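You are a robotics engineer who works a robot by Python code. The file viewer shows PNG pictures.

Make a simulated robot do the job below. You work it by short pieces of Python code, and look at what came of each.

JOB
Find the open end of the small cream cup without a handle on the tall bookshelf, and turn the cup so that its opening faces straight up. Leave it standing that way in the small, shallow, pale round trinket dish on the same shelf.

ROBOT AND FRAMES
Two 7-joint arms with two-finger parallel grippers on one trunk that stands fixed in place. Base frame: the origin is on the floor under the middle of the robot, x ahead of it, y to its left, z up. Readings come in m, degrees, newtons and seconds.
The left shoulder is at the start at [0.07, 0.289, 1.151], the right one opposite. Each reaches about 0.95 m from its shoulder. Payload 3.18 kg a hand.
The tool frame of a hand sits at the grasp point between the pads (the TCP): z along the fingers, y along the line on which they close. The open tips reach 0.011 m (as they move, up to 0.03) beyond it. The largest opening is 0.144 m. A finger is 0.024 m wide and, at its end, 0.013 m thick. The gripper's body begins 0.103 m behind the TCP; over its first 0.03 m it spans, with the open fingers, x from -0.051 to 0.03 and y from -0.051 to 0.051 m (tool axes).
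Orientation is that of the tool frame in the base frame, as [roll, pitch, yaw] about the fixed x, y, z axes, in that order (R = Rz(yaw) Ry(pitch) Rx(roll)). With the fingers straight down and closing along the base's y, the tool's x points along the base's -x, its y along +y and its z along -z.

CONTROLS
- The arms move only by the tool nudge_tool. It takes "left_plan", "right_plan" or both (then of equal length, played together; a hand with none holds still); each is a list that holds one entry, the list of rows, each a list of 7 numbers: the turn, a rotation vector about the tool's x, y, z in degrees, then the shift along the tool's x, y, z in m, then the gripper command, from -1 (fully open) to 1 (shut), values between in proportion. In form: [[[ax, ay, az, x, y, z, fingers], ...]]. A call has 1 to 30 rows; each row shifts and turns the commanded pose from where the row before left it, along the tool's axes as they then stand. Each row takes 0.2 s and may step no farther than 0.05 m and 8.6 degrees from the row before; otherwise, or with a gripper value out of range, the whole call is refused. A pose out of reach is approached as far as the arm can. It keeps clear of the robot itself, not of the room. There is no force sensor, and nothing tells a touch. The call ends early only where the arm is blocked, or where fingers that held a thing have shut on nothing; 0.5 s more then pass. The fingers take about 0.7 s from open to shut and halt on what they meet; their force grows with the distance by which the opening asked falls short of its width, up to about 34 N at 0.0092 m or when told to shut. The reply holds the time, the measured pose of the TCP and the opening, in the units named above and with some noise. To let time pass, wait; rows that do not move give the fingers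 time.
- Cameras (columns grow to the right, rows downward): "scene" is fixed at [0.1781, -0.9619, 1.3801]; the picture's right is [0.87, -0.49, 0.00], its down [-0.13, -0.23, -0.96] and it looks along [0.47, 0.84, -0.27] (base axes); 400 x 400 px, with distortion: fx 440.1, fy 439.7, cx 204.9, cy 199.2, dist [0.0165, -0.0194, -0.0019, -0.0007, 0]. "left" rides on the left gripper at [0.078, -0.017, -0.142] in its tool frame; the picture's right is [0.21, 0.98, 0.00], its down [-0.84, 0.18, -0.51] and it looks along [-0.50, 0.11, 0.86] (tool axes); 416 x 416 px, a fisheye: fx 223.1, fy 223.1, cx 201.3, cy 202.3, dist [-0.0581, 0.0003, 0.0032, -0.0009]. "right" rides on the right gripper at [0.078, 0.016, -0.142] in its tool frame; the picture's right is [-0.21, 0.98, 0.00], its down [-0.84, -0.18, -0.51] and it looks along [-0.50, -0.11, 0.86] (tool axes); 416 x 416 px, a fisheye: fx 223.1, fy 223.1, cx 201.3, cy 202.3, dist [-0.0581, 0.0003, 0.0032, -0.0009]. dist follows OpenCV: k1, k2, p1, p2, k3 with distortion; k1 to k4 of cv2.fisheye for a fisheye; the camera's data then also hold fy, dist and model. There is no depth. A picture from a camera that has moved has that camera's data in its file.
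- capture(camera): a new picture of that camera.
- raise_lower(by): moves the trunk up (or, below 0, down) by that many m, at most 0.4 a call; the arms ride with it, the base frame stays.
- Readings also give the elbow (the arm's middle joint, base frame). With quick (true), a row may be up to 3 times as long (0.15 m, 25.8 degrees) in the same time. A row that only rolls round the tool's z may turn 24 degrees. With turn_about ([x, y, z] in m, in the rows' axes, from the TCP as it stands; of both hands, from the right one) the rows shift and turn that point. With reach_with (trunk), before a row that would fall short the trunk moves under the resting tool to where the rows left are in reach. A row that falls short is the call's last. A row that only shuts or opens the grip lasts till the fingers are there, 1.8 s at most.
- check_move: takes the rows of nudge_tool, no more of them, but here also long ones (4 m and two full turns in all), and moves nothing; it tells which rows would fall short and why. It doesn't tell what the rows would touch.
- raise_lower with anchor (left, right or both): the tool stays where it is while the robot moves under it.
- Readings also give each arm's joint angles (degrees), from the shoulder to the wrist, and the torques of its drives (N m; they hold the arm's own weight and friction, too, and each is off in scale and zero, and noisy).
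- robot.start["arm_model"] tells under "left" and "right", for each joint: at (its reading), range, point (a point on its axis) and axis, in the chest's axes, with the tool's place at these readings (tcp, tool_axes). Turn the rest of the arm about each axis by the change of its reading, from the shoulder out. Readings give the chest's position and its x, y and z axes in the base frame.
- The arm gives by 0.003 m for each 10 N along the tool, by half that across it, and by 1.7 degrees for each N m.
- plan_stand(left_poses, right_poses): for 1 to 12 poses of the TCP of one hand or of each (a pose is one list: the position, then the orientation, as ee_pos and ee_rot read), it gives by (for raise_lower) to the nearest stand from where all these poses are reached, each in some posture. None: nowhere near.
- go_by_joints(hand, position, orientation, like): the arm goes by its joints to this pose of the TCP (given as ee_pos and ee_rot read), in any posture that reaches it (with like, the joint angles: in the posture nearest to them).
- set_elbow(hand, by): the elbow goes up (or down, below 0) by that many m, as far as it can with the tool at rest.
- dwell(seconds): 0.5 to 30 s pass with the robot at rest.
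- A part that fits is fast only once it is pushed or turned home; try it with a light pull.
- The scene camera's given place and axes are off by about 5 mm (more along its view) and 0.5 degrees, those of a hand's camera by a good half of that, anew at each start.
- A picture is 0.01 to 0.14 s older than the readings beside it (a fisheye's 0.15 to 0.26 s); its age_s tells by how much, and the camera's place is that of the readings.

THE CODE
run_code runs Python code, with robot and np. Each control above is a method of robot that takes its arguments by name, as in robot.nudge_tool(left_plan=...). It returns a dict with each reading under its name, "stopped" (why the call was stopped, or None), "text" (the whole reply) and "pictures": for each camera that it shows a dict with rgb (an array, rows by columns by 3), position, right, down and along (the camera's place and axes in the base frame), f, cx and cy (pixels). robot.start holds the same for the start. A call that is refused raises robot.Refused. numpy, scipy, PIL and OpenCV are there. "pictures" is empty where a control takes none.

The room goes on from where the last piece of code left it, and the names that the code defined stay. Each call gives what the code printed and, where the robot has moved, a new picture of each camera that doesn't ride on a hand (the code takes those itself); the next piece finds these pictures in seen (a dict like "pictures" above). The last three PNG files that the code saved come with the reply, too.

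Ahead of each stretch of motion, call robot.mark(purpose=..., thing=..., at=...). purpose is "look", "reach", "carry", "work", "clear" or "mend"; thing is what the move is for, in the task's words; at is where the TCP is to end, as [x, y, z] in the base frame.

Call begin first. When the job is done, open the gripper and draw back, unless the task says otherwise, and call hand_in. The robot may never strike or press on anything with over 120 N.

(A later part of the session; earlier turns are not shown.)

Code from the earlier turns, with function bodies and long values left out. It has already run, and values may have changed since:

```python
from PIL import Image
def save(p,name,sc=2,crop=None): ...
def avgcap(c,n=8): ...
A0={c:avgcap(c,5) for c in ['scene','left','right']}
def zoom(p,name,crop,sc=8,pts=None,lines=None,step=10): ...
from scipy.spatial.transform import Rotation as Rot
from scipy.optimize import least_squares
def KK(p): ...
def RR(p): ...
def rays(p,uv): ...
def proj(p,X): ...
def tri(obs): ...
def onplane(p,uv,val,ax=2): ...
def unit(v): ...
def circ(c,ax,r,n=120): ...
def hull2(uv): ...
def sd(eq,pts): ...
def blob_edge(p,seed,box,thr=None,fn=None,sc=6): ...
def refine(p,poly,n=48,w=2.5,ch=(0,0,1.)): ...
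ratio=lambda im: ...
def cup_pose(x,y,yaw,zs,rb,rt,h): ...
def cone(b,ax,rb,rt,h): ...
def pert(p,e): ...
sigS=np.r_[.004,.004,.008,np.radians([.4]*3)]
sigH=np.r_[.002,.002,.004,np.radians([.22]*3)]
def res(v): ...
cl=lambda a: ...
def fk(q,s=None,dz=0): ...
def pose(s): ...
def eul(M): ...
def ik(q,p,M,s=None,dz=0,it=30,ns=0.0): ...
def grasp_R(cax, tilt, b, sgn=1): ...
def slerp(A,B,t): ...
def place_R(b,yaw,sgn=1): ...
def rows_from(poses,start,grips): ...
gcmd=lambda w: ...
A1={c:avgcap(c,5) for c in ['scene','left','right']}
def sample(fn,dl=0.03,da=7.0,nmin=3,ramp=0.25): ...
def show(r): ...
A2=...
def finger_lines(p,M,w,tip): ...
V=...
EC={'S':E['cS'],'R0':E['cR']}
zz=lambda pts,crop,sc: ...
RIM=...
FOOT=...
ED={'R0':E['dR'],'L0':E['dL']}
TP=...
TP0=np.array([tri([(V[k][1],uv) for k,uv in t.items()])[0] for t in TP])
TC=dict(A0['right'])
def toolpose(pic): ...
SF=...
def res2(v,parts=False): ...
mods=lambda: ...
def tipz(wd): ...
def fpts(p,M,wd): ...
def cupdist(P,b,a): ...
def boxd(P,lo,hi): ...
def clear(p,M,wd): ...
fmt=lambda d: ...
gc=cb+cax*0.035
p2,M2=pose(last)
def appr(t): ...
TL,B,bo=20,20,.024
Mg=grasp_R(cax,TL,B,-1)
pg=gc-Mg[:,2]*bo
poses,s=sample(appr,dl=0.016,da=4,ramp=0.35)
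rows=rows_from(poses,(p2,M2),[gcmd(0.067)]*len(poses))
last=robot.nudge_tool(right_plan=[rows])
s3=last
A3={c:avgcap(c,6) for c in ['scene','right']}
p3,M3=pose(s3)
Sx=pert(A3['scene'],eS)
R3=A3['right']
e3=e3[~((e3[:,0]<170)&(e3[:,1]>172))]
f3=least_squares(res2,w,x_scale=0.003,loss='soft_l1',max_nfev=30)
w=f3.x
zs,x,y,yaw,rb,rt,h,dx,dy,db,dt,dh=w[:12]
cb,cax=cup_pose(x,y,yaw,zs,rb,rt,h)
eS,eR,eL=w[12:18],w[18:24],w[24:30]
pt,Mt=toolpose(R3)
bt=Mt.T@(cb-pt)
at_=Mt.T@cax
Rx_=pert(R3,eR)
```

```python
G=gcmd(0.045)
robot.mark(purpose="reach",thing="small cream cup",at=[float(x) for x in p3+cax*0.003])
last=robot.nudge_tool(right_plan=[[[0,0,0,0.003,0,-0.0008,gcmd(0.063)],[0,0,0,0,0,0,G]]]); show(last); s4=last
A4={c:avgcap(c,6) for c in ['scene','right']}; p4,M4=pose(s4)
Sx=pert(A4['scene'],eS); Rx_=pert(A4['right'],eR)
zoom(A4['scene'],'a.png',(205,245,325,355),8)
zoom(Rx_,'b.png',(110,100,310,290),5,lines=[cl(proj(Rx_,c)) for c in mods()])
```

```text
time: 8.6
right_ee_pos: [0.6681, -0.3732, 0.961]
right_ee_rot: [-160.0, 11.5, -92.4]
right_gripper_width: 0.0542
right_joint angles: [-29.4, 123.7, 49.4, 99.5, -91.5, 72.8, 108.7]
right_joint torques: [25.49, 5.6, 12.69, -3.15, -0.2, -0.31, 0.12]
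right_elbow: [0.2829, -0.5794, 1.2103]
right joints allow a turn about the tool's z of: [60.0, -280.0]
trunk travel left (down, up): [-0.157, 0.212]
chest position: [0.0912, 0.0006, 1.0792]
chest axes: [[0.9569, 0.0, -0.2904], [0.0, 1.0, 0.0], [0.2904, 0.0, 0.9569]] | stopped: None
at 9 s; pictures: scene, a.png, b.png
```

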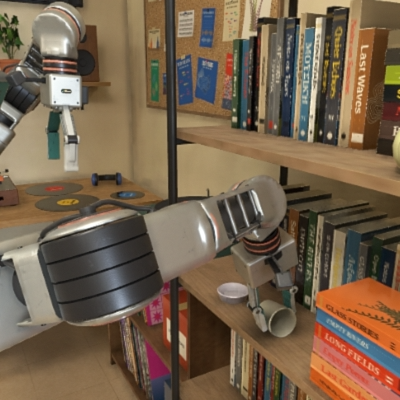

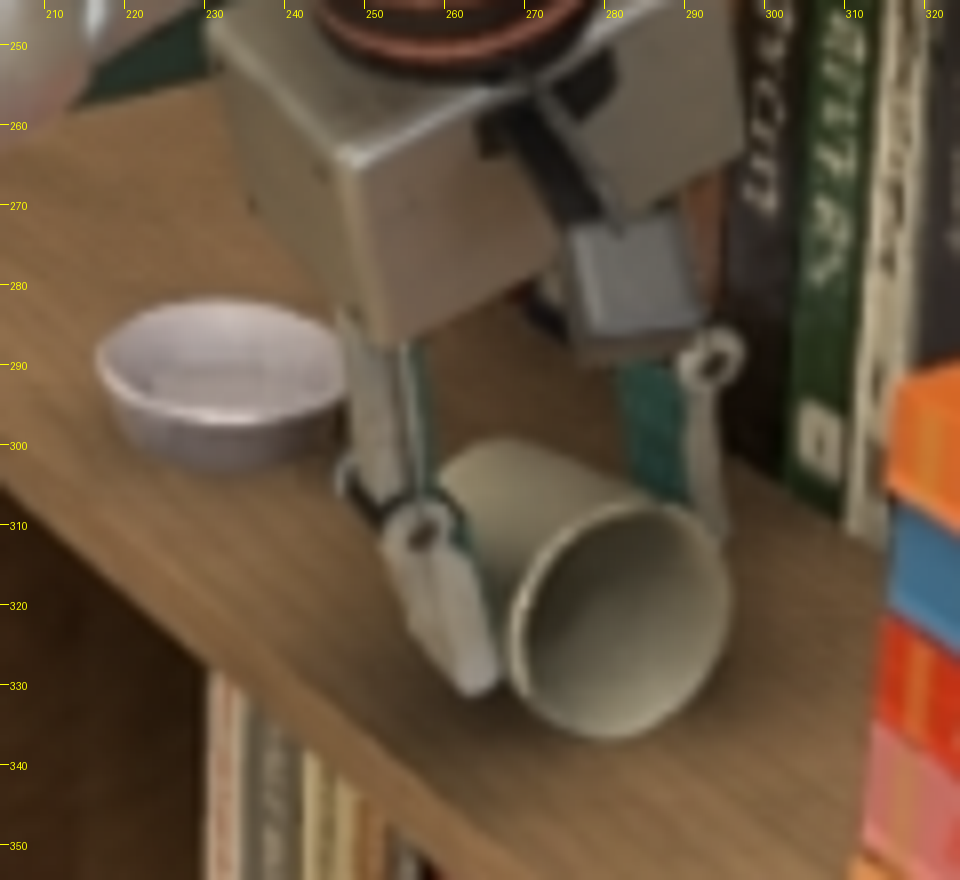

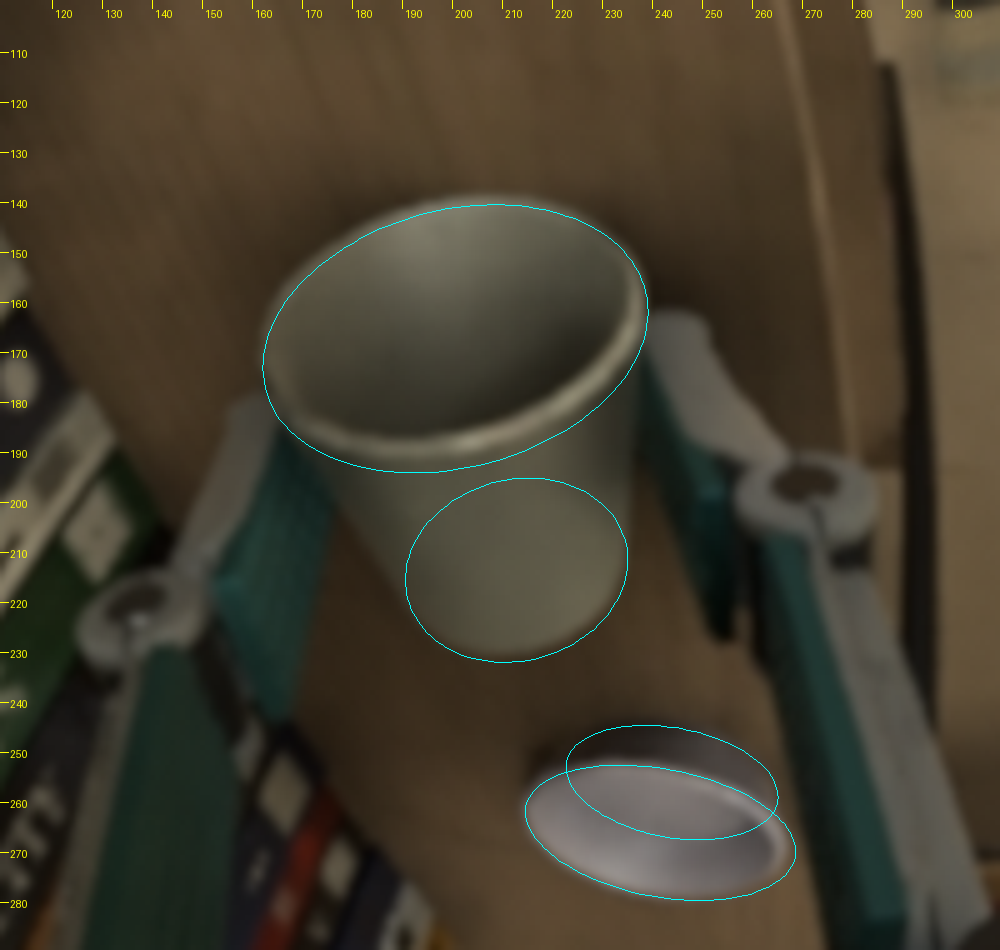

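```python
bt=np.array([-0.0315,0,0.0315]); at_=unit([0.94,0,-0.341]); gt=bt+at_*0.0335
q4=np.array(last['right_joint angles']); CUPT=cone(bt,at_,rb,rt,h)
def dishd(P):
    r=np.hypot(P[:,0]-dx,P[:,1]-dy); return np.hypot(np.maximum(0,r-dt),np.maximum(0,P[:,2]-zs-dh)).min()
def mk(yaw_,bump):
    Mp=place_R(20,yaw_,-1); g0=p4+M4@gt; g3=np.array([dx,dy,zs+dh+0.012+0.0335])
    g1=g0+[-0.022,0.008,0.045]; g2=g3+[-0.012,-0.06,0.022]
    def fn(t):
        g=(1-t)**3*g0+3*t*(1-t)**2*g1+3*t*t*(1-t)*g2+t**3*g3
        M=Rot.from_rotvec(np.radians(bump)*4*t*(1-t)).as_matrix()@slerp(M4,Mp,t)
        return g-M@gt,M
    return fn
def evalp(fn,verbose=False):
    poses,s=sample(fn,dl=0.02,da=6,ramp=0.2); q=q4.copy(); Q=[q]; C=[]; em=0
    pe,Me=poses[-1]; extra=[(pe-[0,0,z],Me) for z in (0.013,0.026)]+[(pe-[0,0,.026]-Me[:,2]*d+[-.25*d,0,.1*d],Me) for d in (.025,.05,.075,.1)]
    for i,(p,M) in enumerate(poses+extra):
        q,e=ik(q,p,M,s=last); Q.append(q); em=max(em,e); c=clear(p,M,.054); P=p+CUPT@M.T
        c['cup_z']=P[:,2].min()-zs; c['dish']=dishd(np.r_[P,fpts(p,M,.054)])
        if i<len(poses): C.append(c)
        if verbose: print(q.round(0),np.array(list(c.values())).round(3))
    D=np.diff(Q,axis=0)
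    return poses,dict(n=len(poses),err=round(em,4),maxstep=abs(D).max().round(1),tot=np.linalg.norm(D,axis=1).sum().round(0),q=Q[len(poses)+2].round(0),**fmt({k:min(c[k] for c in C) for k in ['w_up','w_stack','cam_stack','body_shelf','dish']}))
for yaw_ in (32,36,52,56):
    for bump in ([0,0,0],[0,-8,0],[0,-14,0]):
        print(yaw_,bump,evalp(mk(yaw_,np.array(bump,float)))[1])
```

```text
32 [0, 0, 0] {'n': 28, 'err': np.float64(0.0276), 'maxstep': np.float64(10.6), 'tot': np.float64(197.0), 'q': array([ -57.,  109.,   67.,  130., -163.,   32.,   63.]), 'w_up': 0.0087, 'w_stack': 0.1064, 'cam_stack': 0.0219, 'body_shelf': 0.0623, 'dish': 0.012}
32 [0, -8, 0] {'n': 28, 'err': np.float64(0.0276), 'maxstep': np.float64(10.6), 'tot': np.float64(216.0), 'q': array([ -57.,  109.,   67.,  130., -163.,   32.,   63.]), 'w_up': 0.0091, 'w_stack': 0.1063, 'cam_stack': 0.022, 'body_shelf': 0.0623, 'dish': 0.012}
32 [0, -14, 0] {'n': 28, 'err': np.float64(0.0418), 'maxstep': np.float64(10.0), 'tot': np.float64(248.0), 'q': array([ -65.,  108.,   76.,  130., -160.,   33.,   57.]), 'w_up': 0.0093, 'w_stack': 0.1062, 'cam_stack': 0.022, 'body_shelf': 0.0623, 'dish': 0.012}
36 [0, 0, 0] {'n': 28, 'err': np.float64(0.0001), 'maxstep': np.float64(20.2), 'tot': np.float64(226.0), 'q': array([ -45.,  110.,   53.,  128., -163.,   22.,   69.]), 'w_up': 0.0087, 'w_stack': 0.1064, 'cam_stack': 0.0219, 'body_shelf': 0.0593, 'dish': 0.012}
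36 [0, -8, 0] {'n': 28, 'err': np.float64(0.0013), 'maxstep': np.float64(20.2), 'tot': np.float64(244.0), 'q': array([ -45.,  110.,   53.,  128., -163.,   22.,   69.]), 'w_up': 0.0091, 'w_stack': 0.1062, 'cam_stack': 0.022, 'body_shelf': 0.0593, 'dish': 0.012}
36 [0, -14, 0] {'n': 29, 'err': np.float64(0.0258), 'maxstep': np.float64(10.9), 'tot': np.float64(265.0), 'q': array([ -61.,  108.,   71.,  128., -152.,   25.,   52.]), 'w_up': 0.0093, 'w_stack': 0.1061, 'cam_stack': 0.022, 'body_shelf': 0.0593, 'dish': 0.012}
52 [0, 0, 0] {'n': 31, 'err': np.float64(0.0), 'maxstep': np.float64(21.6), 'tot': np.float64(260.0), 'q': array([-58., 108.,  67., 115., -54.,  16., -45.]), 'w_up': 0.0088, 'w_stack': 0.0842, 'cam_stack': 0.0217, 'body_shelf': 0.0564, 'dish': 0.012}
52 [0, -8, 0] {'n': 31, 'err': np.float64(0.0), 'maxstep': np.float64(10.7), 'tot': np.float64(218.0), 'q': array([ -27.,  120.,   28.,  115., -134.,  -14.,   59.]), 'w_up': 0.0091, 'w_stack': 0.0842, 'cam_stack': 0.0218, 'body_shelf': 0.0546, 'dish': 0.012}
52 [0, -14, 0] {'n': 31, 'err': np.float64(0.0), 'maxstep': np.float64(13.4), 'tot': np.float64(228.0), 'q': array([ -32.,  116.,   35.,  115., -157.,  -12.,   78.]), 'w_up': 0.0093, 'w_stack': 0.0842, 'cam_stack': 0.0218, 'body_shelf': 0.0523, 'dish': 0.012}
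56 [0, 0, 0] {'n': 31, 'err': np.float64(0.0), 'maxstep': np.float64(17.2), 'tot': np.float64(263.0), 'q': array([-63., 108.,  74., 112., -46.,  23., -59.]), 'w_up': 0.0088, 'w_stack': 0.0665, 'cam_stack': 0.0217, 'body_shelf': 0.0561, 'dish': 0.012}
56 [0, -8, 0] {'n': 31, 'err': np.float64(0.0), 'maxstep': np.float64(9.2), 'tot': np.float64(229.0), 'q': array([ -23.,  128.,   18.,  112., -120.,  -28.,   54.]), 'w_up': 0.0091, 'w_stack': 0.0665, 'cam_stack': 0.0218, 'body_shelf': 0.0537, 'dish': 0.012}
56 [0, -14, 0] {'n': 32, 'err': np.float64(0.0), 'maxstep': np.float64(11.6), 'tot': np.float64(224.0), 'q': array([ -30.,  119.,   31.,  112., -149.,  -20.,   74.]), 'w_up': 0.0092, 'w_stack': 0.0665, 'cam_stack': 0.0218, 'body_shelf': 0.0505, 'dish': 0.012}
at 9 s; pictures: none, as the robot has not moved
```

```python
fn=mk(54,np.array([0,-9.,0]))
print(evalp(fn,True)[1])
poses,s=sample(fn,dl=0.02,da=7,ramp=0.18)
rows=rows_from(poses,(p4,M4),[G]*len(poses)); print(len(rows),np.array(rows[:3]))
pe,Me=poses[-1]; ex=[(pe-[0,0,.026],Me),(pe-[0,0,.016]-Me[:,2]*.1+[-.025,0,0],Me)]
print(robot.check_move(right_plan=[rows+rows_from(ex,poses[-1],[G,G])])['text'])
```

```text
[-29. 123.  49. 100. -92.  73. 109.] [ 0.001  0.009  0.106  0.022  0.08   0.118  0.059 -0.     0.075]
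[-29. 123.  49. 101. -93.  72. 109.] [0.001 0.012 0.107 0.023 0.082 0.118 0.06  0.001 0.075]
[-28. 122.  49. 102. -94.  71. 108.] [0.002 0.016 0.11  0.024 0.085 0.119 0.061 0.003 0.075]
[-27. 121.  49. 104. -96.  70. 108.] [0.004 0.023 0.113 0.027 0.088 0.119 0.062 0.005 0.076]
[-26. 120.  49. 107. -98.  68. 108.] [0.005 0.033 0.118 0.03  0.093 0.12  0.063 0.007 0.076]
[ -25.  118.   48.  110. -102.   66.  107.] [0.008 0.046 0.124 0.034 0.099 0.12  0.065 0.01  0.076]
[ -24.  116.   48.  113. -105.   63.  107.] [0.011 0.061 0.13  0.038 0.102 0.121 0.067 0.013 0.073]
[ -23.  114.   47.  116. -109.   61.  106.] [0.013 0.075 0.136 0.042 0.103 0.121 0.07  0.016 0.07 ]
[ -23.  112.   47.  119. -113.   59.  105.] [0.015 0.089 0.142 0.047 0.103 0.121 0.073 0.018 0.067]
[ -22.  111.   46.  122. -117.   57.  103.] [0.017 0.102 0.147 0.051 0.104 0.121 0.076 0.02  0.063]
[ -22.  109.   46.  124. -120.   55.  102.] [0.019 0.115 0.152 0.056 0.104 0.121 0.079 0.022 0.06 ]
[ -22.  108.   45.  126. -124.   52.  100.] [0.021 0.126 0.155 0.06  0.104 0.12  0.082 0.024 0.056]
[ -22.  106.   45.  127. -127.   50.   98.] [0.023 0.136 0.158 0.064 0.105 0.12  0.085 0.026 0.052]
[ -22.  105.   44.  129. -130.   47.   96.] [0.025 0.146 0.16  0.069 0.105 0.117 0.089 0.027 0.048]
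[ -22.  104.   44.  130. -132.   44.   94.] [0.028 0.154 0.161 0.074 0.106 0.113 0.092 0.028 0.044]
[ -23.  103.   43.  130. -135.   41.   91.] [0.03  0.16  0.161 0.079 0.107 0.108 0.096 0.03  0.04 ]
[ -24.  103.   43.  130. -136.   38.   88.] [0.032 0.166 0.16  0.084 0.108 0.102 0.099 0.031 0.036]
[ -24.  103.   42.  130. -138.   34.   85.] [0.035 0.17  0.157 0.089 0.11  0.096 0.097 0.031 0.032]
[ -24.  103.   41.  130. -138.   30.   82.] [0.037 0.173 0.154 0.095 0.111 0.09  0.093 0.032 0.029]
[ -25.  103.   40.  129. -138.   26.   78.] [0.04  0.174 0.149 0.101 0.112 0.083 0.089 0.033 0.025]
[ -25.  104.   39.  128. -137.   21.   74.] [0.042 0.174 0.143 0.107 0.113 0.076 0.085 0.033 0.022]
[ -24.  105.   37.  127. -135.   16.   70.] [0.044 0.172 0.136 0.114 0.111 0.069 0.082 0.033 0.02 ]
[ -22.  107.   33.  126. -133.   10.   66.] [0.045 0.17  0.128 0.12  0.11  0.063 0.078 0.033 0.018]
[ -20.  110.   29.  124. -131.    4.   63.] [0.047 0.166 0.119 0.128 0.11  0.058 0.075 0.033 0.017]
[ -19.  114.   26.  122. -130.   -3.   62.] [0.048 0.161 0.109 0.135 0.112 0.054 0.072 0.032 0.016]
[ -19.  117.   23.  119. -130.   -9.   62.] [0.048 0.155 0.099 0.141 0.113 0.054 0.069 0.032 0.015]
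[ -19.  120.   22.  118. -131.  -13.   63.] [0.048 0.15  0.091 0.147 0.108 0.055 0.067 0.031 0.014]
[ -20.  122.   22.  116. -131.  -17.   63.] [0.048 0.147 0.084 0.151 0.106 0.055 0.065 0.03  0.013]
[ -20.  123.   22.  115. -132.  -19.   63.] [0.048 0.144 0.079 0.155 0.104 0.056 0.064 0.029 0.013]
[ -21.  124.   22.  114. -132.  -20.   64.] [0.048 0.142 0.076 0.156 0.104 0.056 0.064 0.029 0.012]
[ -21.  124.   22.  114. -132.  -21.   64.] [0.048 0.141 0.075 0.157 0.104 0.056 0.064 0.029 0.012]
[ -23.  123.   23.  114. -132.  -20.   62.] [0.035 0.153 0.075 0.154 0.104 0.043 0.064 0.016 0.   ]
[ -26.  122.   25.  114. -132.  -19.   59.] [0.022 0.165 0.075 0.152 0.104 0.03  0.064 0.003 0.   ]
[ -18.  120.   17.  116. -135.  -22.   63.] [0.033 0.164 0.081 0.138 0.093 0.041 0.084 0.014 0.   ]
[  -8.  119.    8.  119. -137.  -24.   67.] [0.044 0.166 0.093 0.129 0.09  0.055 0.104 0.025 0.008]
[   2.  119.   -2.  120. -139.  -28.   70.] [0.055 0.17  0.108 0.125 0.095 0.074 0.124 0.036 0.032]
[  11.  120.  -11.  122. -140.  -32.   73.] [0.066 0.176 0.127 0.127 0.1   0.094 0.144 0.047 0.061]
{'n': 31, 'err': np.float64(0.0), 'maxstep': np.float64(9.7), 'tot': np.float64(220.0), 'q': array([ -26.,  122.,   25.,  114., -132.,  -19.,   59.]), 'w_up': 0.0091, 'w_stack': 0.0753, 'cam_stack': 0.0218, 'body_shelf': 0.0536, 'dish': 0.012}
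26 [[ 0.4436  0.0112 -0.6085 -0.0002  0.0002 -0.0006  0.375 ]
 [ 1.3044  0.0424 -1.7968 -0.0007  0.0007 -0.0018  0.375 ]
 [ 2.153   0.1001 -2.9931 -0.0013  0.001  -0.003   0.375 ]]
every row is in reach
at 9 s; pictures: scene
```

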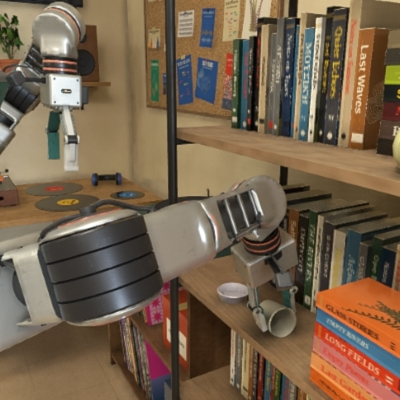

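```python
def fn2(t):
    p,M=fn(t); return p+[0,0,0.014*(1-np.exp(-t/0.05))*(1-t*t)+0.003*t],M
poses,s=sample(fn2,dl=0.02,da=7,ramp=0.18)
for p,M in poses[:7]: print(round((p+CUPT@M.T)[:,2].min()-zs,4),fmt(clear(p,M,.054)))
rows=rows_from(poses,(p4,M4),[G]*len(poses)); ck=robot.check_move(right_plan=[rows])['text']; print(ck)
if 'every row' in ck and min(clear(p,M,.054)['w_up'] for p,M in poses)>0.007:
    robot.mark(purpose="carry",thing="small cream cup",at=[float(x) for x in poses[-1][0]])
    last=robot.nudge_tool(right_plan=[rows]); show(last); s5=last; print(poses[-1][0],eul(poses[-1][1]))
    A5={c:avgcap(c,6) for c in ['scene','right','left']}; p5,M5=pose(s5); pt,Mt=toolpose(A5['right'])
    def mods2(p,M): return [circ(p+M@bt,M@at_,rb),circ(p+M@(bt+at_*h),M@at_,rt)]+mods()[2:]
    for nm,c,e,crop,sc in [('a','scene',eS,(185,220,285,315),9),('b','right',eR,(130,110,290,270),6),('c','left',eL,(60,205,150,285),10)]:
        q=pert(A5[c],e); zoom(q,nm+'.png',crop,sc,lines=[cl(proj(q,c_)) for c_ in mods2(pt,Mt)])
```

```text
0.0014 {'f_shelf': 0.0019, 'w_up': 0.0086, 'w_stack': 0.1071, 'cam_stack': 0.0222, 'body_stack': 0.0812, 'body_shelf': 0.1192, 'f_books': 0.059}
0.0059 {'f_shelf': 0.0058, 'w_up': 0.0102, 'w_stack': 0.1116, 'cam_stack': 0.0244, 'body_stack': 0.084, 'body_shelf': 0.1224, 'f_books': 0.0603}
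0.0118 {'f_shelf': 0.0109, 'w_up': 0.0156, 'w_stack': 0.118, 'cam_stack': 0.0281, 'body_stack': 0.088, 'body_shelf': 0.1264, 'f_books': 0.0615}
0.0179 {'f_shelf': 0.0161, 'w_up': 0.0263, 'w_stack': 0.1255, 'cam_stack': 0.0331, 'body_stack': 0.0944, 'body_shelf': 0.1298, 'f_books': 0.0632}
0.0234 {'f_shelf': 0.021, 'w_up': 0.0419, 'w_stack': 0.1334, 'cam_stack': 0.0389, 'body_stack': 0.1018, 'body_shelf': 0.1321, 'f_books': 0.0655}
0.0276 {'f_shelf': 0.0253, 'w_up': 0.0589, 'w_stack': 0.1406, 'cam_stack': 0.0446, 'body_stack': 0.1026, 'body_shelf': 0.1333, 'f_books': 0.0683}
0.0309 {'f_shelf': 0.0278, 'w_up': 0.0755, 'w_stack': 0.147, 'cam_stack': 0.0499, 'body_stack': 0.1032, 'body_shelf': 0.1336, 'f_books': 0.0714}
every row is in reach
time: 11.0
right_ee_pos: [0.6481, -0.3539, 0.9991]
right_ee_rot: [-134.1, -11.1, -63.7]
right_gripper_width: 0.0443
right_joint angles: [-19.6, 110.3, 45.5, 122.6, -116.7, 56.3, 101.6]
right_joint torques: [18.43, 7.04, 12.36, -2.59, -0.72, -0.59, 0.13]
right_elbow: [0.2167, -0.623, 1.1792]
right joints allow a turn about the tool's z of: [70.0, -300.0]
trunk travel left (down, up): [-0.158, 0.212]
chest position: [0.0911, 0.0005, 1.0793]
chest axes: [[0.9569, 0.0, -0.2903], [0.0, 1.0, 0.0001], [0.2903, -0.0001, 0.9569]]
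stopped in row 9 (right hand): the held thing left the tool; the commanded pose is now the measured one | stopped: stopped in row 9 (right hand): the held thing left the tool; the commanded pose is now the measured one
[ 0.6603 -0.238   0.9897] [-180.  -70.   54.]
at 11 s; pictures: scene, a.png, b.png, c.png
```

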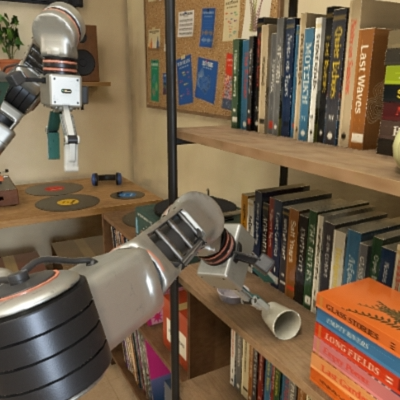

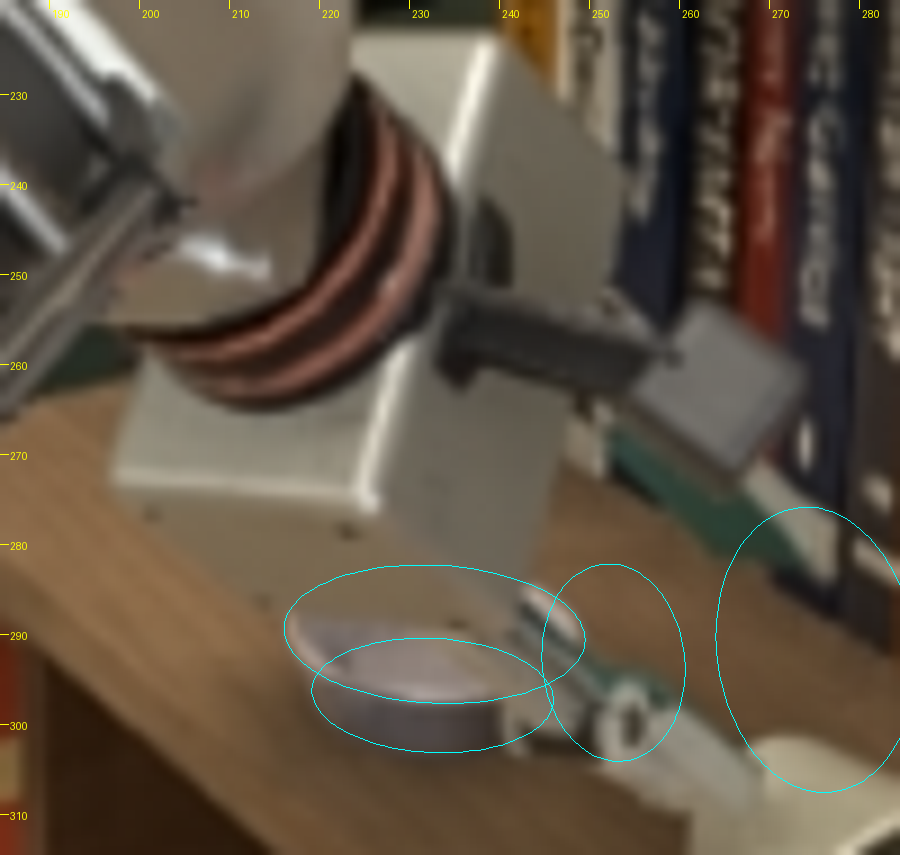

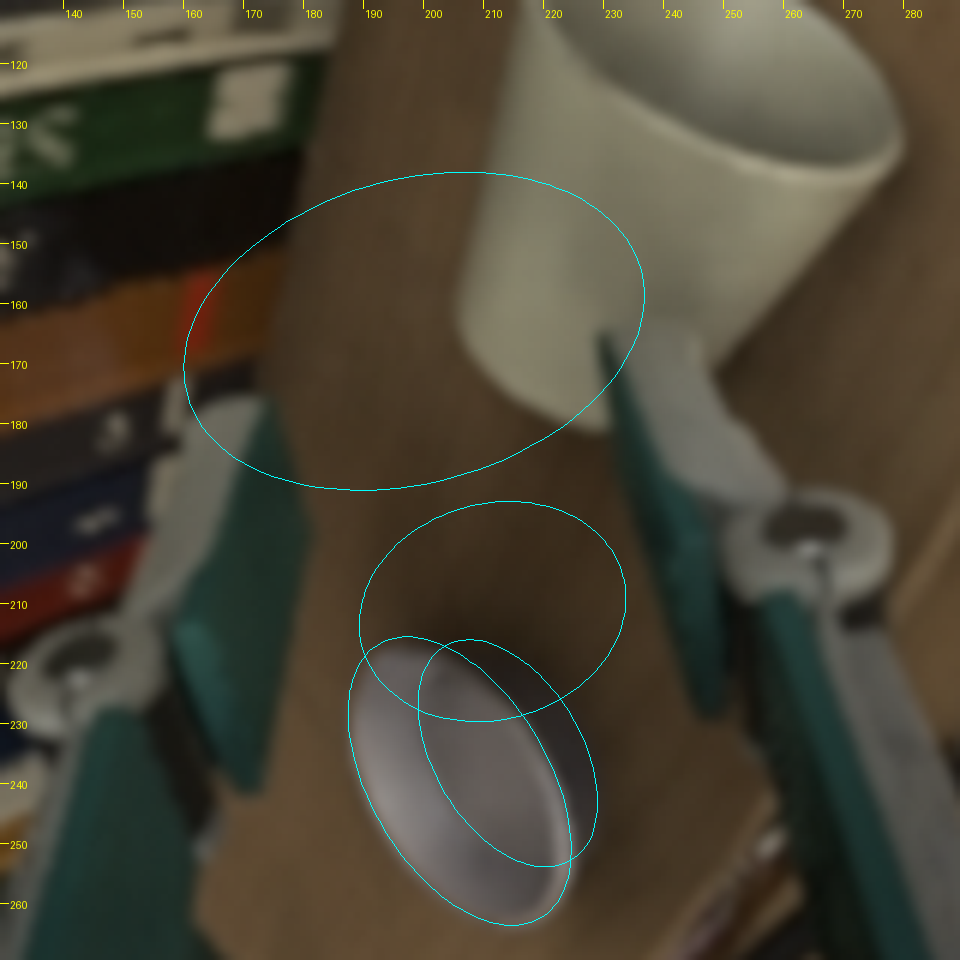

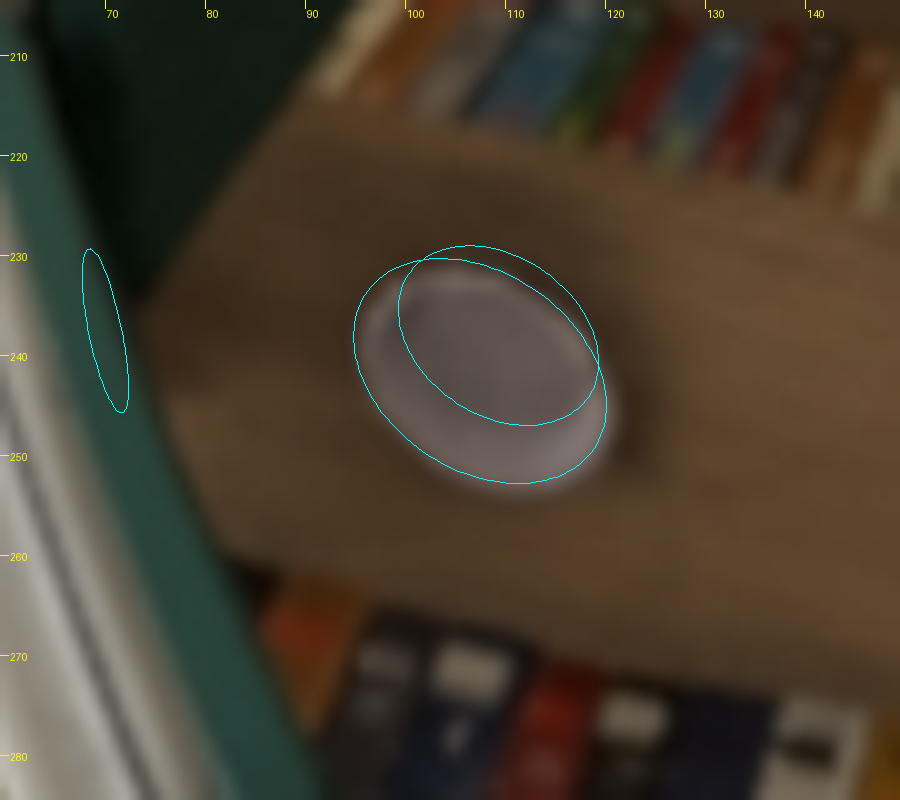

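```python
A5b={c:avgcap(c,6) for c in ['scene','right']}
print(np.abs(A5b['right']['rgb'].astype(float)-A5['right']['rgb'])[90:190,200:290].mean())
zoom(A5b['scene'],'a.png',(205,255,325,355),8)
zoom(A5b['right'],'b.png',(120,70,320,270),5)
zoom(A4['right'],'c.png',(120,130,290,250),7)
```

```text
3.363814814814815
at 11 s; pictures: a.png, b.png, c.png
```

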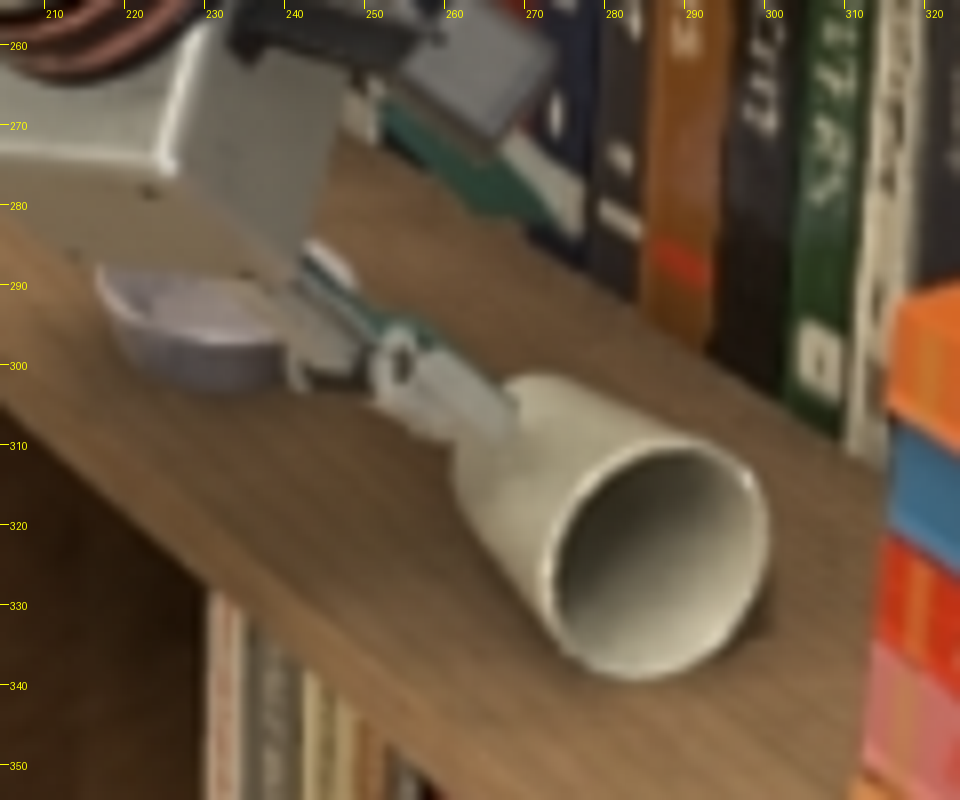

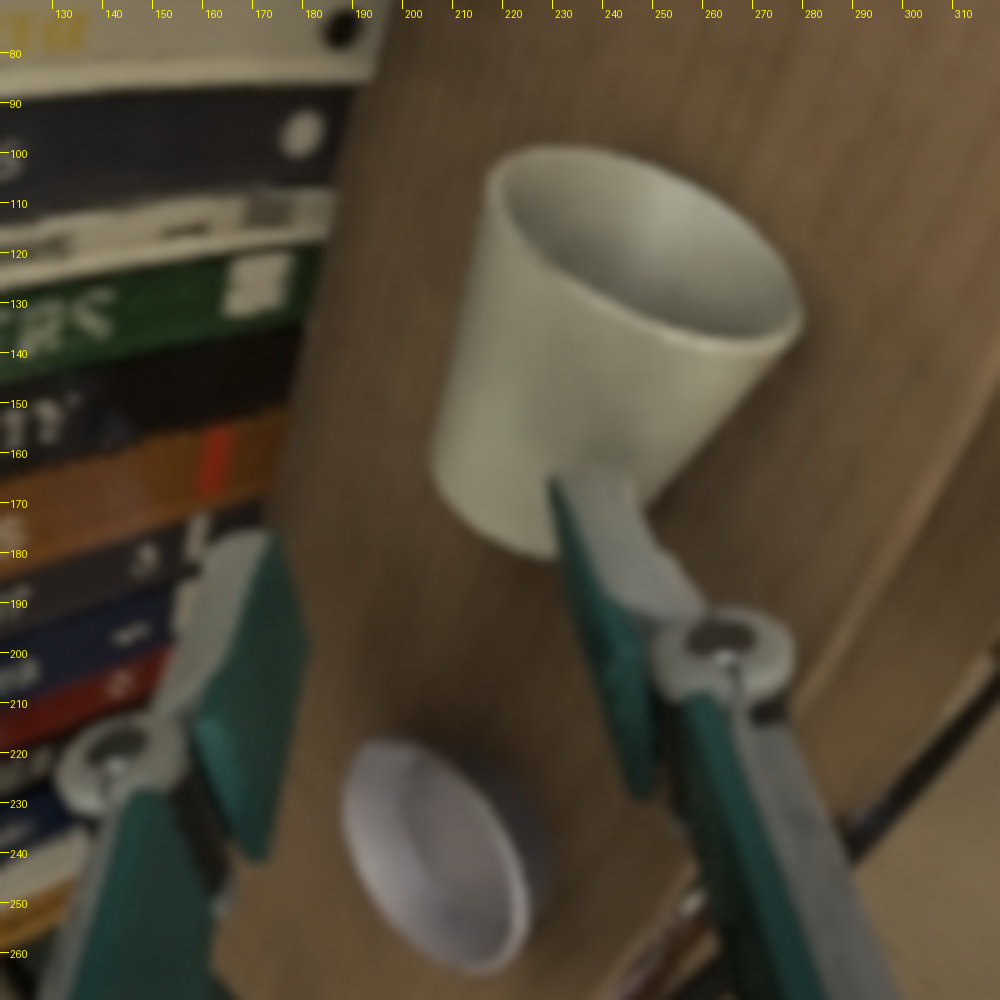

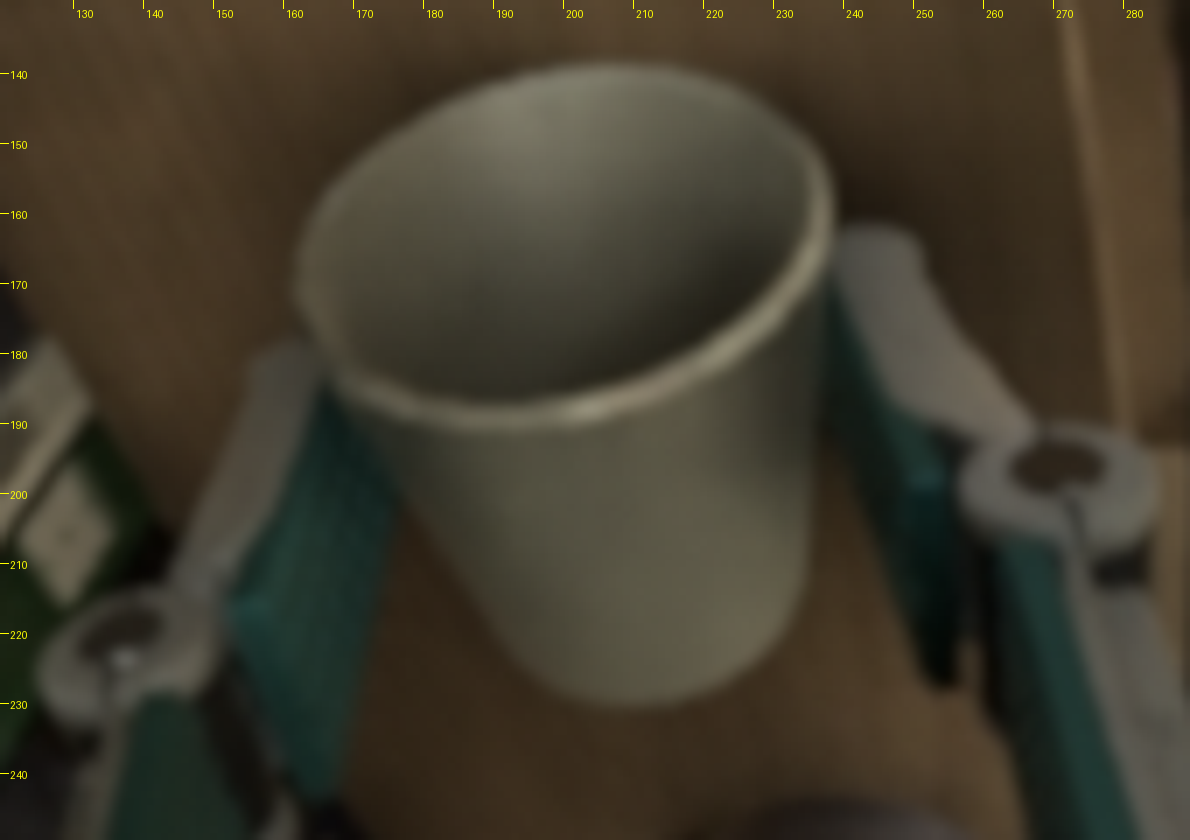

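```python
tiles=[]
KN_R={'1':(0.1441,(71.5,246.5),(349.7,198.7)),'2':(0.074,(121.5,224.3),(288,194.5)),'3':(0.0672,(127,221.7),(282,194.5)),'4':(0.0542,(136.5,219.7),(270.7,196.3)),'5':(0.0445,(142.7,218.2),(263.6,197.3))}
KN_S=[('2',1,(228.3,302.2)),('2',-1,(269.3,260)),('3',1,(253,311.7)),('3',-1,(295.3,286.7)),('4',1,(257.3,311)),('4',-1,(293,289.7)),('5',1,(254.5,299.7))]
AA={'1':A1,'2':A2,'3':A3,'4':A4,'5':A5b}
def tile(p,uv,r=12,sc=9):
    u,v_=int(round(uv[0])),int(round(uv[1])); zoom(p,'/tmp/t.bmp',(u-r,v_-r,u+r,v_+r),sc,pts=[uv],step=5); return np.array(Image.open('/tmp/t.bmp'))
T=[tile(AA[k]['right'],uv) for k,(wd,a,b) in KN_R.items() for uv in (a,b)]+[tile(AA[k]['scene'],uv) for k,sg,uv in KN_S]
T+= [T[0]*0]*(20-len(T))
Image.fromarray(np.vstack([np.hstack(T[i:i+5]) for i in range(0,20,5)])).save('a.png')
zoom(A4['scene'],'b.png',(243,280,303,342),15,step=5)
zoom(A5b['right'],'c.png',(175,205,240,275),13,step=5)
```

```text
at 11 s; pictures: a.png, b.png, c.png
```

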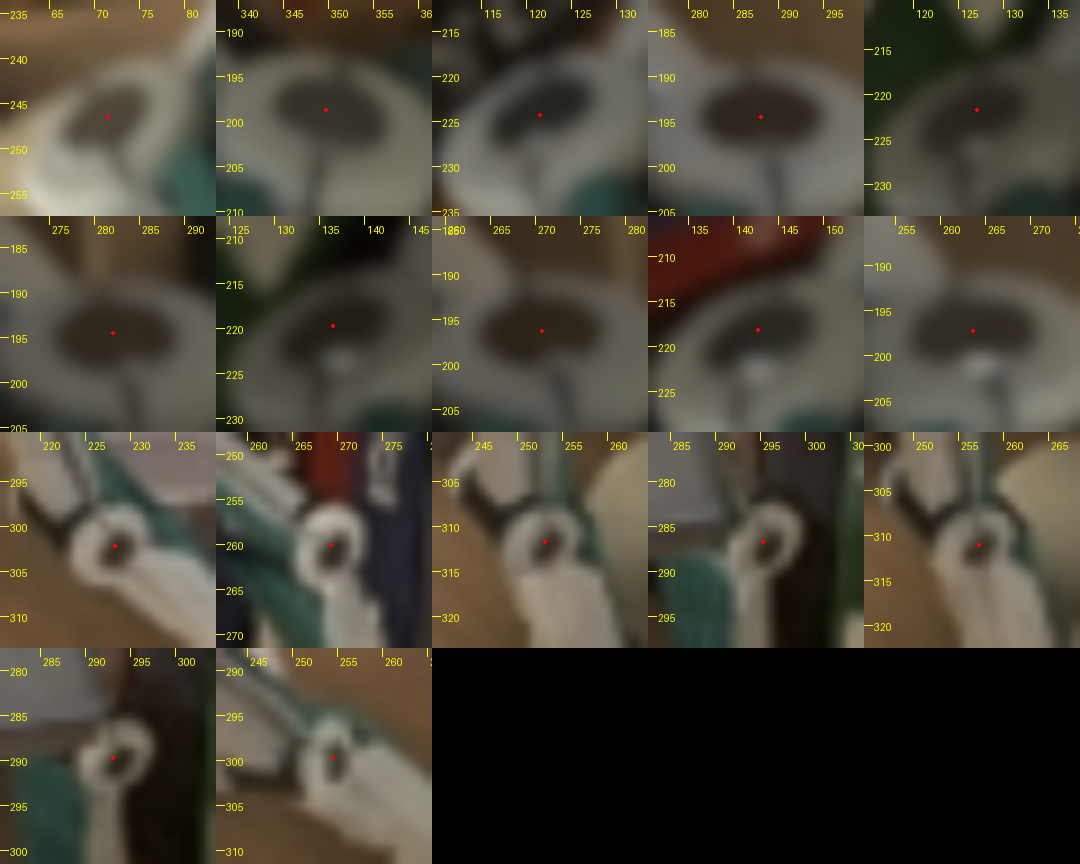

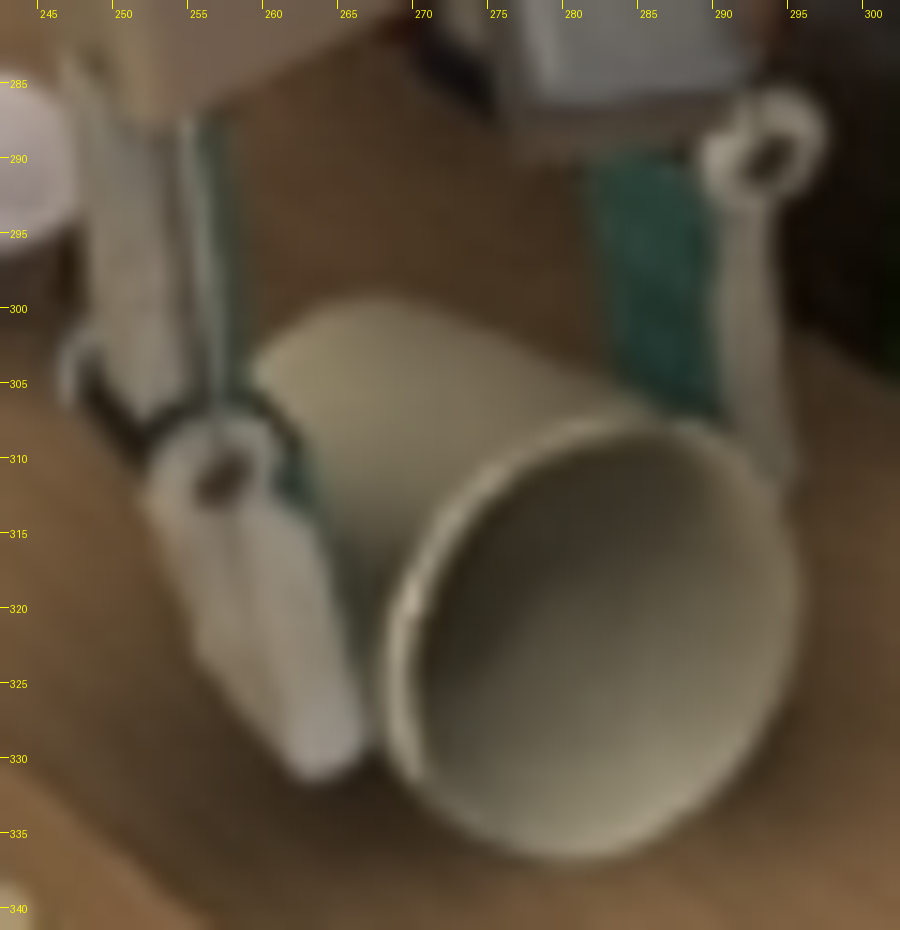

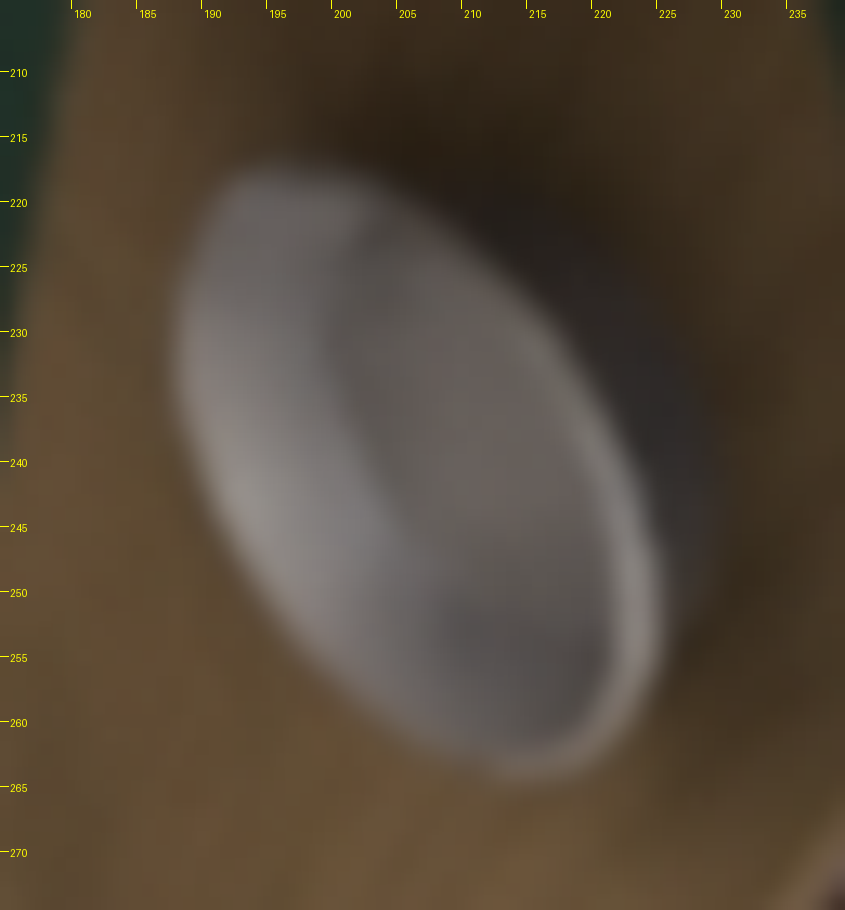

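```python
import time
R5=A5b['right']; S5=A5b['scene']
V['R4']=('R',A4['right']); V['R5']=('R',R5)
cb5,cax5=cup_pose(x+0.001,y-0.009,yaw,zs,rb,rt,h)
pol=zz([(488,180),(505,155),(560,145),(640,157),(720,200),(780,260),(802,315),(795,338),(640,505),(600,545),(548,556),(490,543),(445,505),(430,470),(455,330)],(120,70),5)
e5=refine(R5,pol,w=2,n=60,ch=(0,.5,.5)); e5=e5[~((e5[:,0]>227)&(e5[:,1]>166))]
pol=zz([(452,470),(470,410),(520,375),(560,378),(700,438),(750,470),(768,520),(755,590),(700,660),(640,680),(580,663),(540,610),(470,520)],(205,255),8)
s5e=refine(S5,pol,w=1.2,n=44); s5e=s5e[~((s5e[:,0]<269)&(s5e[:,1]<312))]
EN={'R5':e5,'S':s5e}
RIM['R5']=refine(R5,hull2(proj(pert(R5,eR),circ([dx,dy,zs+dh],[0,0,1],dt)))[0]+[.5,.5],w=2,n=24)
RIM['R4']=refine(A4['right'],hull2(proj(pert(A4['right'],eR),circ([dx,dy,zs+dh],[0,0,1],dt)))[0],w=2,n=24)
TP[3]['R5']=(171.2,126.3); TP[7]['R5']=(180,96.3); TP[3]['R3']=(128.3,204.3); TP[3]['R4']=(129,206)
RV=['R0','R1','R2','R3','R4','R5']; nT=TP0.size
TIP_R={'1':((114,198.5),(294,166)),'2':((158,181),(247.8,162.5)),'3':((161,180),(243.3,162.8)),'5':((175,176.5),(229,164.7))}
def unpack(v):
    o=30+nT; return v[30:o].reshape(-1,3),v[o:o+36].reshape(6,6),v[o+36:o+43],v[o+43:o+46],v[o+46:o+49]
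def res3(v,parts=False):
    zs,x,y,yaw,rb,rt,h,dx,dy,db,dt,dh=v[:12]; X,PV,K,TIP,NC=unpack(v)
    e={'S':v[12:18],'R':v[18:24],'L':v[24:30]}
    base={k:(pert(p,PV[RV.index(k)]) if k in RV else p) for k,(c,p) in V.items()}
    cams={k:pert(base[k],e[V[k][0]]) for k in V}
    b,ax=cup_pose(x,y,yaw,zs,rb,rt,h); C=cone(b,ax,rb,rt,h); D=cone([dx,dy,zs],[0,0,1],db,dt,dh)
    C5=cone(*cup_pose(*NC,zs,rb,rt,h),rb,rt,h); r={}
    for k,p in EC.items(): r['c'+k]=sd(hull2(proj(cams[k],C))[1],p)/1.0
    for k,p in EN.items(): r['n'+k]=sd(hull2(proj(cams[k],C5))[1],p)/1.0
    for k,p in ED.items(): r['d'+k]=sd(hull2(proj(cams[k],D))[1],p)/1.5
    for k,p in RIM.items(): r['rim'+k]=sd(hull2(proj(cams[k],D[120:]))[1],p)/1.
    for k,p in FOOT.items(): r['foot'+k]=sd(hull2(proj(cams[k],D[:120]))[1],p)/1.
    r['tp']=np.concatenate([(proj(cams[k],X[i])[0]-uv)/(1.3 if i<3 else .6) for i,t in enumerate(TP) for k,uv in t.items()])
    tc=pert(TC,e['R']); kn=lambda k,sg:np.array([K[0],sg*(K[1]+KN_R[k][0]/2),K[1+int(k)]])
    r['knR']=np.concatenate([(proj(tc,[kn(k,-1),kn(k,1)])-[a,b_]).ravel()/0.5 for k,(wd,a,b_) in KN_R.items()])
    r['tipR']=np.concatenate([(proj(tc,[kn(k,-1)+TIP*[1,-1,1],kn(k,1)+TIP])-ab).ravel()/1.2 for k,ab in TIP_R.items()])
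    o=[]
    for k,sg,uv in KN_S+[('1',-1,(124.2,124))]:
        p,M=toolpose(base['R'+k]); o.append((proj(cams['S'],p+M@kn(k,sg))[0]-uv-[.15,.35])/(.4 if k!='1' else 1))
    r['knS']=np.concatenate(o)
    r['fp']=(kn('1',1)+TIP-[.012,.072,.0105])/[.001,.002,.001]
    r['sf']=np.concatenate([(proj(cams['S'],a)[0]-uv)/1.3 for a,uv in SF])
    r['zs']=np.array([(X[2,2]-zs)/0.001])
    r['pv']=(PV/np.r_[[.0005]*3,np.radians([.12]*3)]).ravel()
    r['pr']=np.r_[v[12:18]/sigS,v[18:24]/sigH,v[24:30]/sigH]/1.3
    return r if parts else np.concatenate(list(r.values()))
u0=np.r_[w[:30+nT],np.zeros(36),.013,.016,-.051,-.034,-.033,-.033,-.033,-.001,-.015,.061,x+.001,y-.009,yaw]
t0=time.time(); f4=least_squares(res3,u0,x_scale=0.003,loss='soft_l1',max_nfev=14); u=f4.x; print(time.time()-t0,f4.cost)
cov=np.linalg.inv(f4.jac.T@f4.jac)
print(u[:12],np.degrees(u[3])); print(np.sqrt(np.diag(cov))[:12]); print(u[12:30].reshape(3,6)); X_,PV,K,TIP,NC=unpack(u); print(PV,K,TIP,NC,np.degrees(NC[2]),X_[:3]); print({k:round(float(np.sqrt(np.mean(x**2))),2) for k,x in res3(u,True).items()})
def depth(u):
    X_,PV,K,TIP,NC=unpack(u); b,a=cup_pose(*u[1:4],u[0],*u[4:7]); p,M=toolpose(pert(A4['right'],PV[4])); b=M.T@(b-p); a=M.T@a
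    s_=-b[0]/a[0]; return np.array([K[5]+TIP[2],K[5]+TIP[2]-(b+s_*a)[2],s_])
J=np.array([(depth(u+1e-6*e_)-depth(u))/1e-6 for e_ in np.eye(len(u))]); print('tip z, depth past axis, s',depth(u),np.sqrt(np.diag(J.T@cov@J)))
```

```text
7.340109348297119 63.83344138784549
[ 0.9112  0.6823 -0.3301 -1.7294  0.0216  0.0296  0.063   0.6737 -0.2185  0.0287  0.0367  0.0178] -99.08842611866038
[0.0014 0.001  0.0012 0.007  0.0002 0.0002 0.0005 0.0009 0.0014 0.001  0.0003 0.0009]
[[-0.0016 -0.0016  0.0011  0.0054  0.0055 -0.0052]
 [-0.0044 -0.003   0.0006 -0.0083  0.0048 -0.0014]
 [ 0.001  -0.001   0.0013  0.0026  0.008  -0.0023]]
[[-0.      0.0001  0.     -0.0025 -0.0006  0.0002]
 [ 0.0001 -0.      0.     -0.0013  0.0025 -0.0002]
 [ 0.0002  0.0002 -0.0006 -0.0006  0.0018  0.0034]
 [-0.0005 -0.0002  0.0001  0.0018 -0.0014 -0.0008]
 [ 0.0003  0.0003  0.     -0.0003  0.0011 -0.0007]
 [ 0.0002 -0.0005  0.0001  0.0017 -0.0002  0.0007]] [ 0.013   0.0143 -0.0508 -0.0342 -0.0329 -0.0321 -0.0319] [-0.0018 -0.0132  0.0607] [ 0.684  -0.3414 -1.7504] -100.29336833583231 [[ 0.6288 -0.5126  1.0658]
 [ 0.7433 -0.5145  1.0667]
 [ 0.6322 -0.5119  0.9115]]
{'cS': 0.22, 'cR0': 0.19, 'cR1': 0.24, 'cR2': 0.34, 'cR3': 0.49, 'nR5': 0.21, 'nS': 0.24, 'dR0': 0.2, 'dL0': 0.31, 'dR1': 0.32, 'dL1': 0.43, 'rimS': 0.34, 'rimR2': 0.5, 'rimR3': 0.24, 'rimR5': 0.36, 'rimR4': 0.3, 'footS': 0.55, 'footR2': 0.31, 'tp': 0.66, 'knR': 0.63, 'tipR': 0.62, 'knS': 1.05, 'fp': 0.68, 'sf': 0.77, 'zs': 0.23, 'pv': 0.64, 'pr': 0.84}
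tip z, depth past axis, s [0.0286 0.0035 0.0384] [0.0013 0.0018 0.0012]
at 11 s; pictures: none, as the robot has not moved
```

```python
zs,x,y,yaw,rb,rt,h,dx,dy,db,dt,dh=u[:12]; eS,eR,eL=u[12:18],u[18:24],u[24:30]; cb,cax=cup_pose(*NC,zs,rb,rt,h); print(cb,cax)
Sx=pert(A4['scene'],eS); pt4,Mt4=toolpose(A4['right']); wr=pt4-Mt4[:,2]*.251
zoom(A4['scene'],'a.png',(200,140,330,260),7,pts=proj(Sx,[wr]),lines=[cl(proj(Sx,circ(wr,wr-Sx['position'],r_))) for r_ in (.05,.06)]+[proj(Sx,[[.62,y_,1.25] for y_ in np.linspace(-.6,-.1,9)])])
for xx in (.612,.62,.628): print(xx,onplane(Sx,[(280,165)],xx,0),onplane(pert(A0['right'],eR),[(200,295.5),(240,289.5)],xx,0))
def tipz(wd): return np.interp(wd,[.0445,.054,.067,.074,.144],[.0288,.0286,.0278,.0265,.0105])
def lowest(p,M,wd):
    c=np.array([[xx,wd/2+.009,tipz(wd)-.004] for xx in (-.011,.011)]); return (p+c@M.T)[:,2].min()-.004-zs
gc=cb+cax*0.034
for TL,B,e_ in [(18,17,.011),(16,17,.012),(15,17,.0125),(13,17,.014),(15,20,.012)]:
    Mg=grasp_R(cax,TL,B,-1); pg=gc-Mg[:,2]*(.0286-e_); W_=pg-Mg[:,2]*.251
    print(TL,B,e_,fmt(clear(pg,Mg,0.064)),'round tip',round(lowest(pg,Mg,.064),4),round(lowest(pg,Mg,.054),4),'wrist',W_,round(boxd(W_,[.618,-1,1.25],[1,0,1.27]),4))
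```

```text
[ 0.684  -0.3414  0.9327] [-0.1773 -0.9761  0.1261]
0.612 [[ 0.612  -0.4336  1.2527]] [[ 0.612  -0.4709  1.2575]
 [ 0.612  -0.3961  1.2571]]
0.62 [[ 0.62   -0.4239  1.2503]] [[ 0.62   -0.4726  1.2518]
 [ 0.62   -0.3961  1.2514]]
0.628 [[ 0.628  -0.4142  1.2479]] [[ 0.628  -0.4743  1.2461]
 [ 0.628  -0.396   1.2457]]
18 17 0.011 {'f_shelf': 0.0003, 'w_up': 0.0063, 'w_stack': 0.1069, 'cam_stack': 0.0227, 'body_stack': 0.0806, 'body_shelf': 0.1203, 'f_books': 0.0502} round tip 0.0015 0.0024 wrist [ 0.5915 -0.4068  1.1892] 0.0663
16 17 0.012 {'f_shelf': 0.0007, 'w_up': 0.0023, 'w_stack': 0.106, 'cam_stack': 0.0205, 'body_stack': 0.0795, 'body_shelf': 0.1215, 'f_books': 0.0497} round tip 0.0018 0.0026 wrist [ 0.6002 -0.4078  1.1909] 0.0617
15 17 0.0125 {'f_shelf': 0.0009, 'w_up': 0.0009, 'w_stack': 0.1057, 'cam_stack': 0.0196, 'body_stack': 0.079, 'body_shelf': 0.1221, 'f_books': 0.0495} round tip 0.0019 0.0026 wrist [ 0.6046 -0.4084  1.1916] 0.0599
13 17 0.014 {'f_shelf': 0.0009, 'w_up': -0.0003, 'w_stack': 0.1048, 'cam_stack': 0.0179, 'body_stack': 0.0778, 'body_shelf': 0.1227, 'f_books': 0.0491} round tip 0.0018 0.0023 wrist [ 0.6136 -0.4095  1.1923] 0.0579
15 20 0.012 {'f_shelf': 0.0009, 'w_up': 0.0032, 'w_stack': 0.0957, 'cam_stack': 0.0115, 'body_stack': 0.071, 'body_shelf': 0.1197, 'f_books': 0.0498} round tip 0.0019 0.0026 wrist [ 0.6032 -0.4222  1.1895] 0.0623
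at 11 s; pictures: a.png
```

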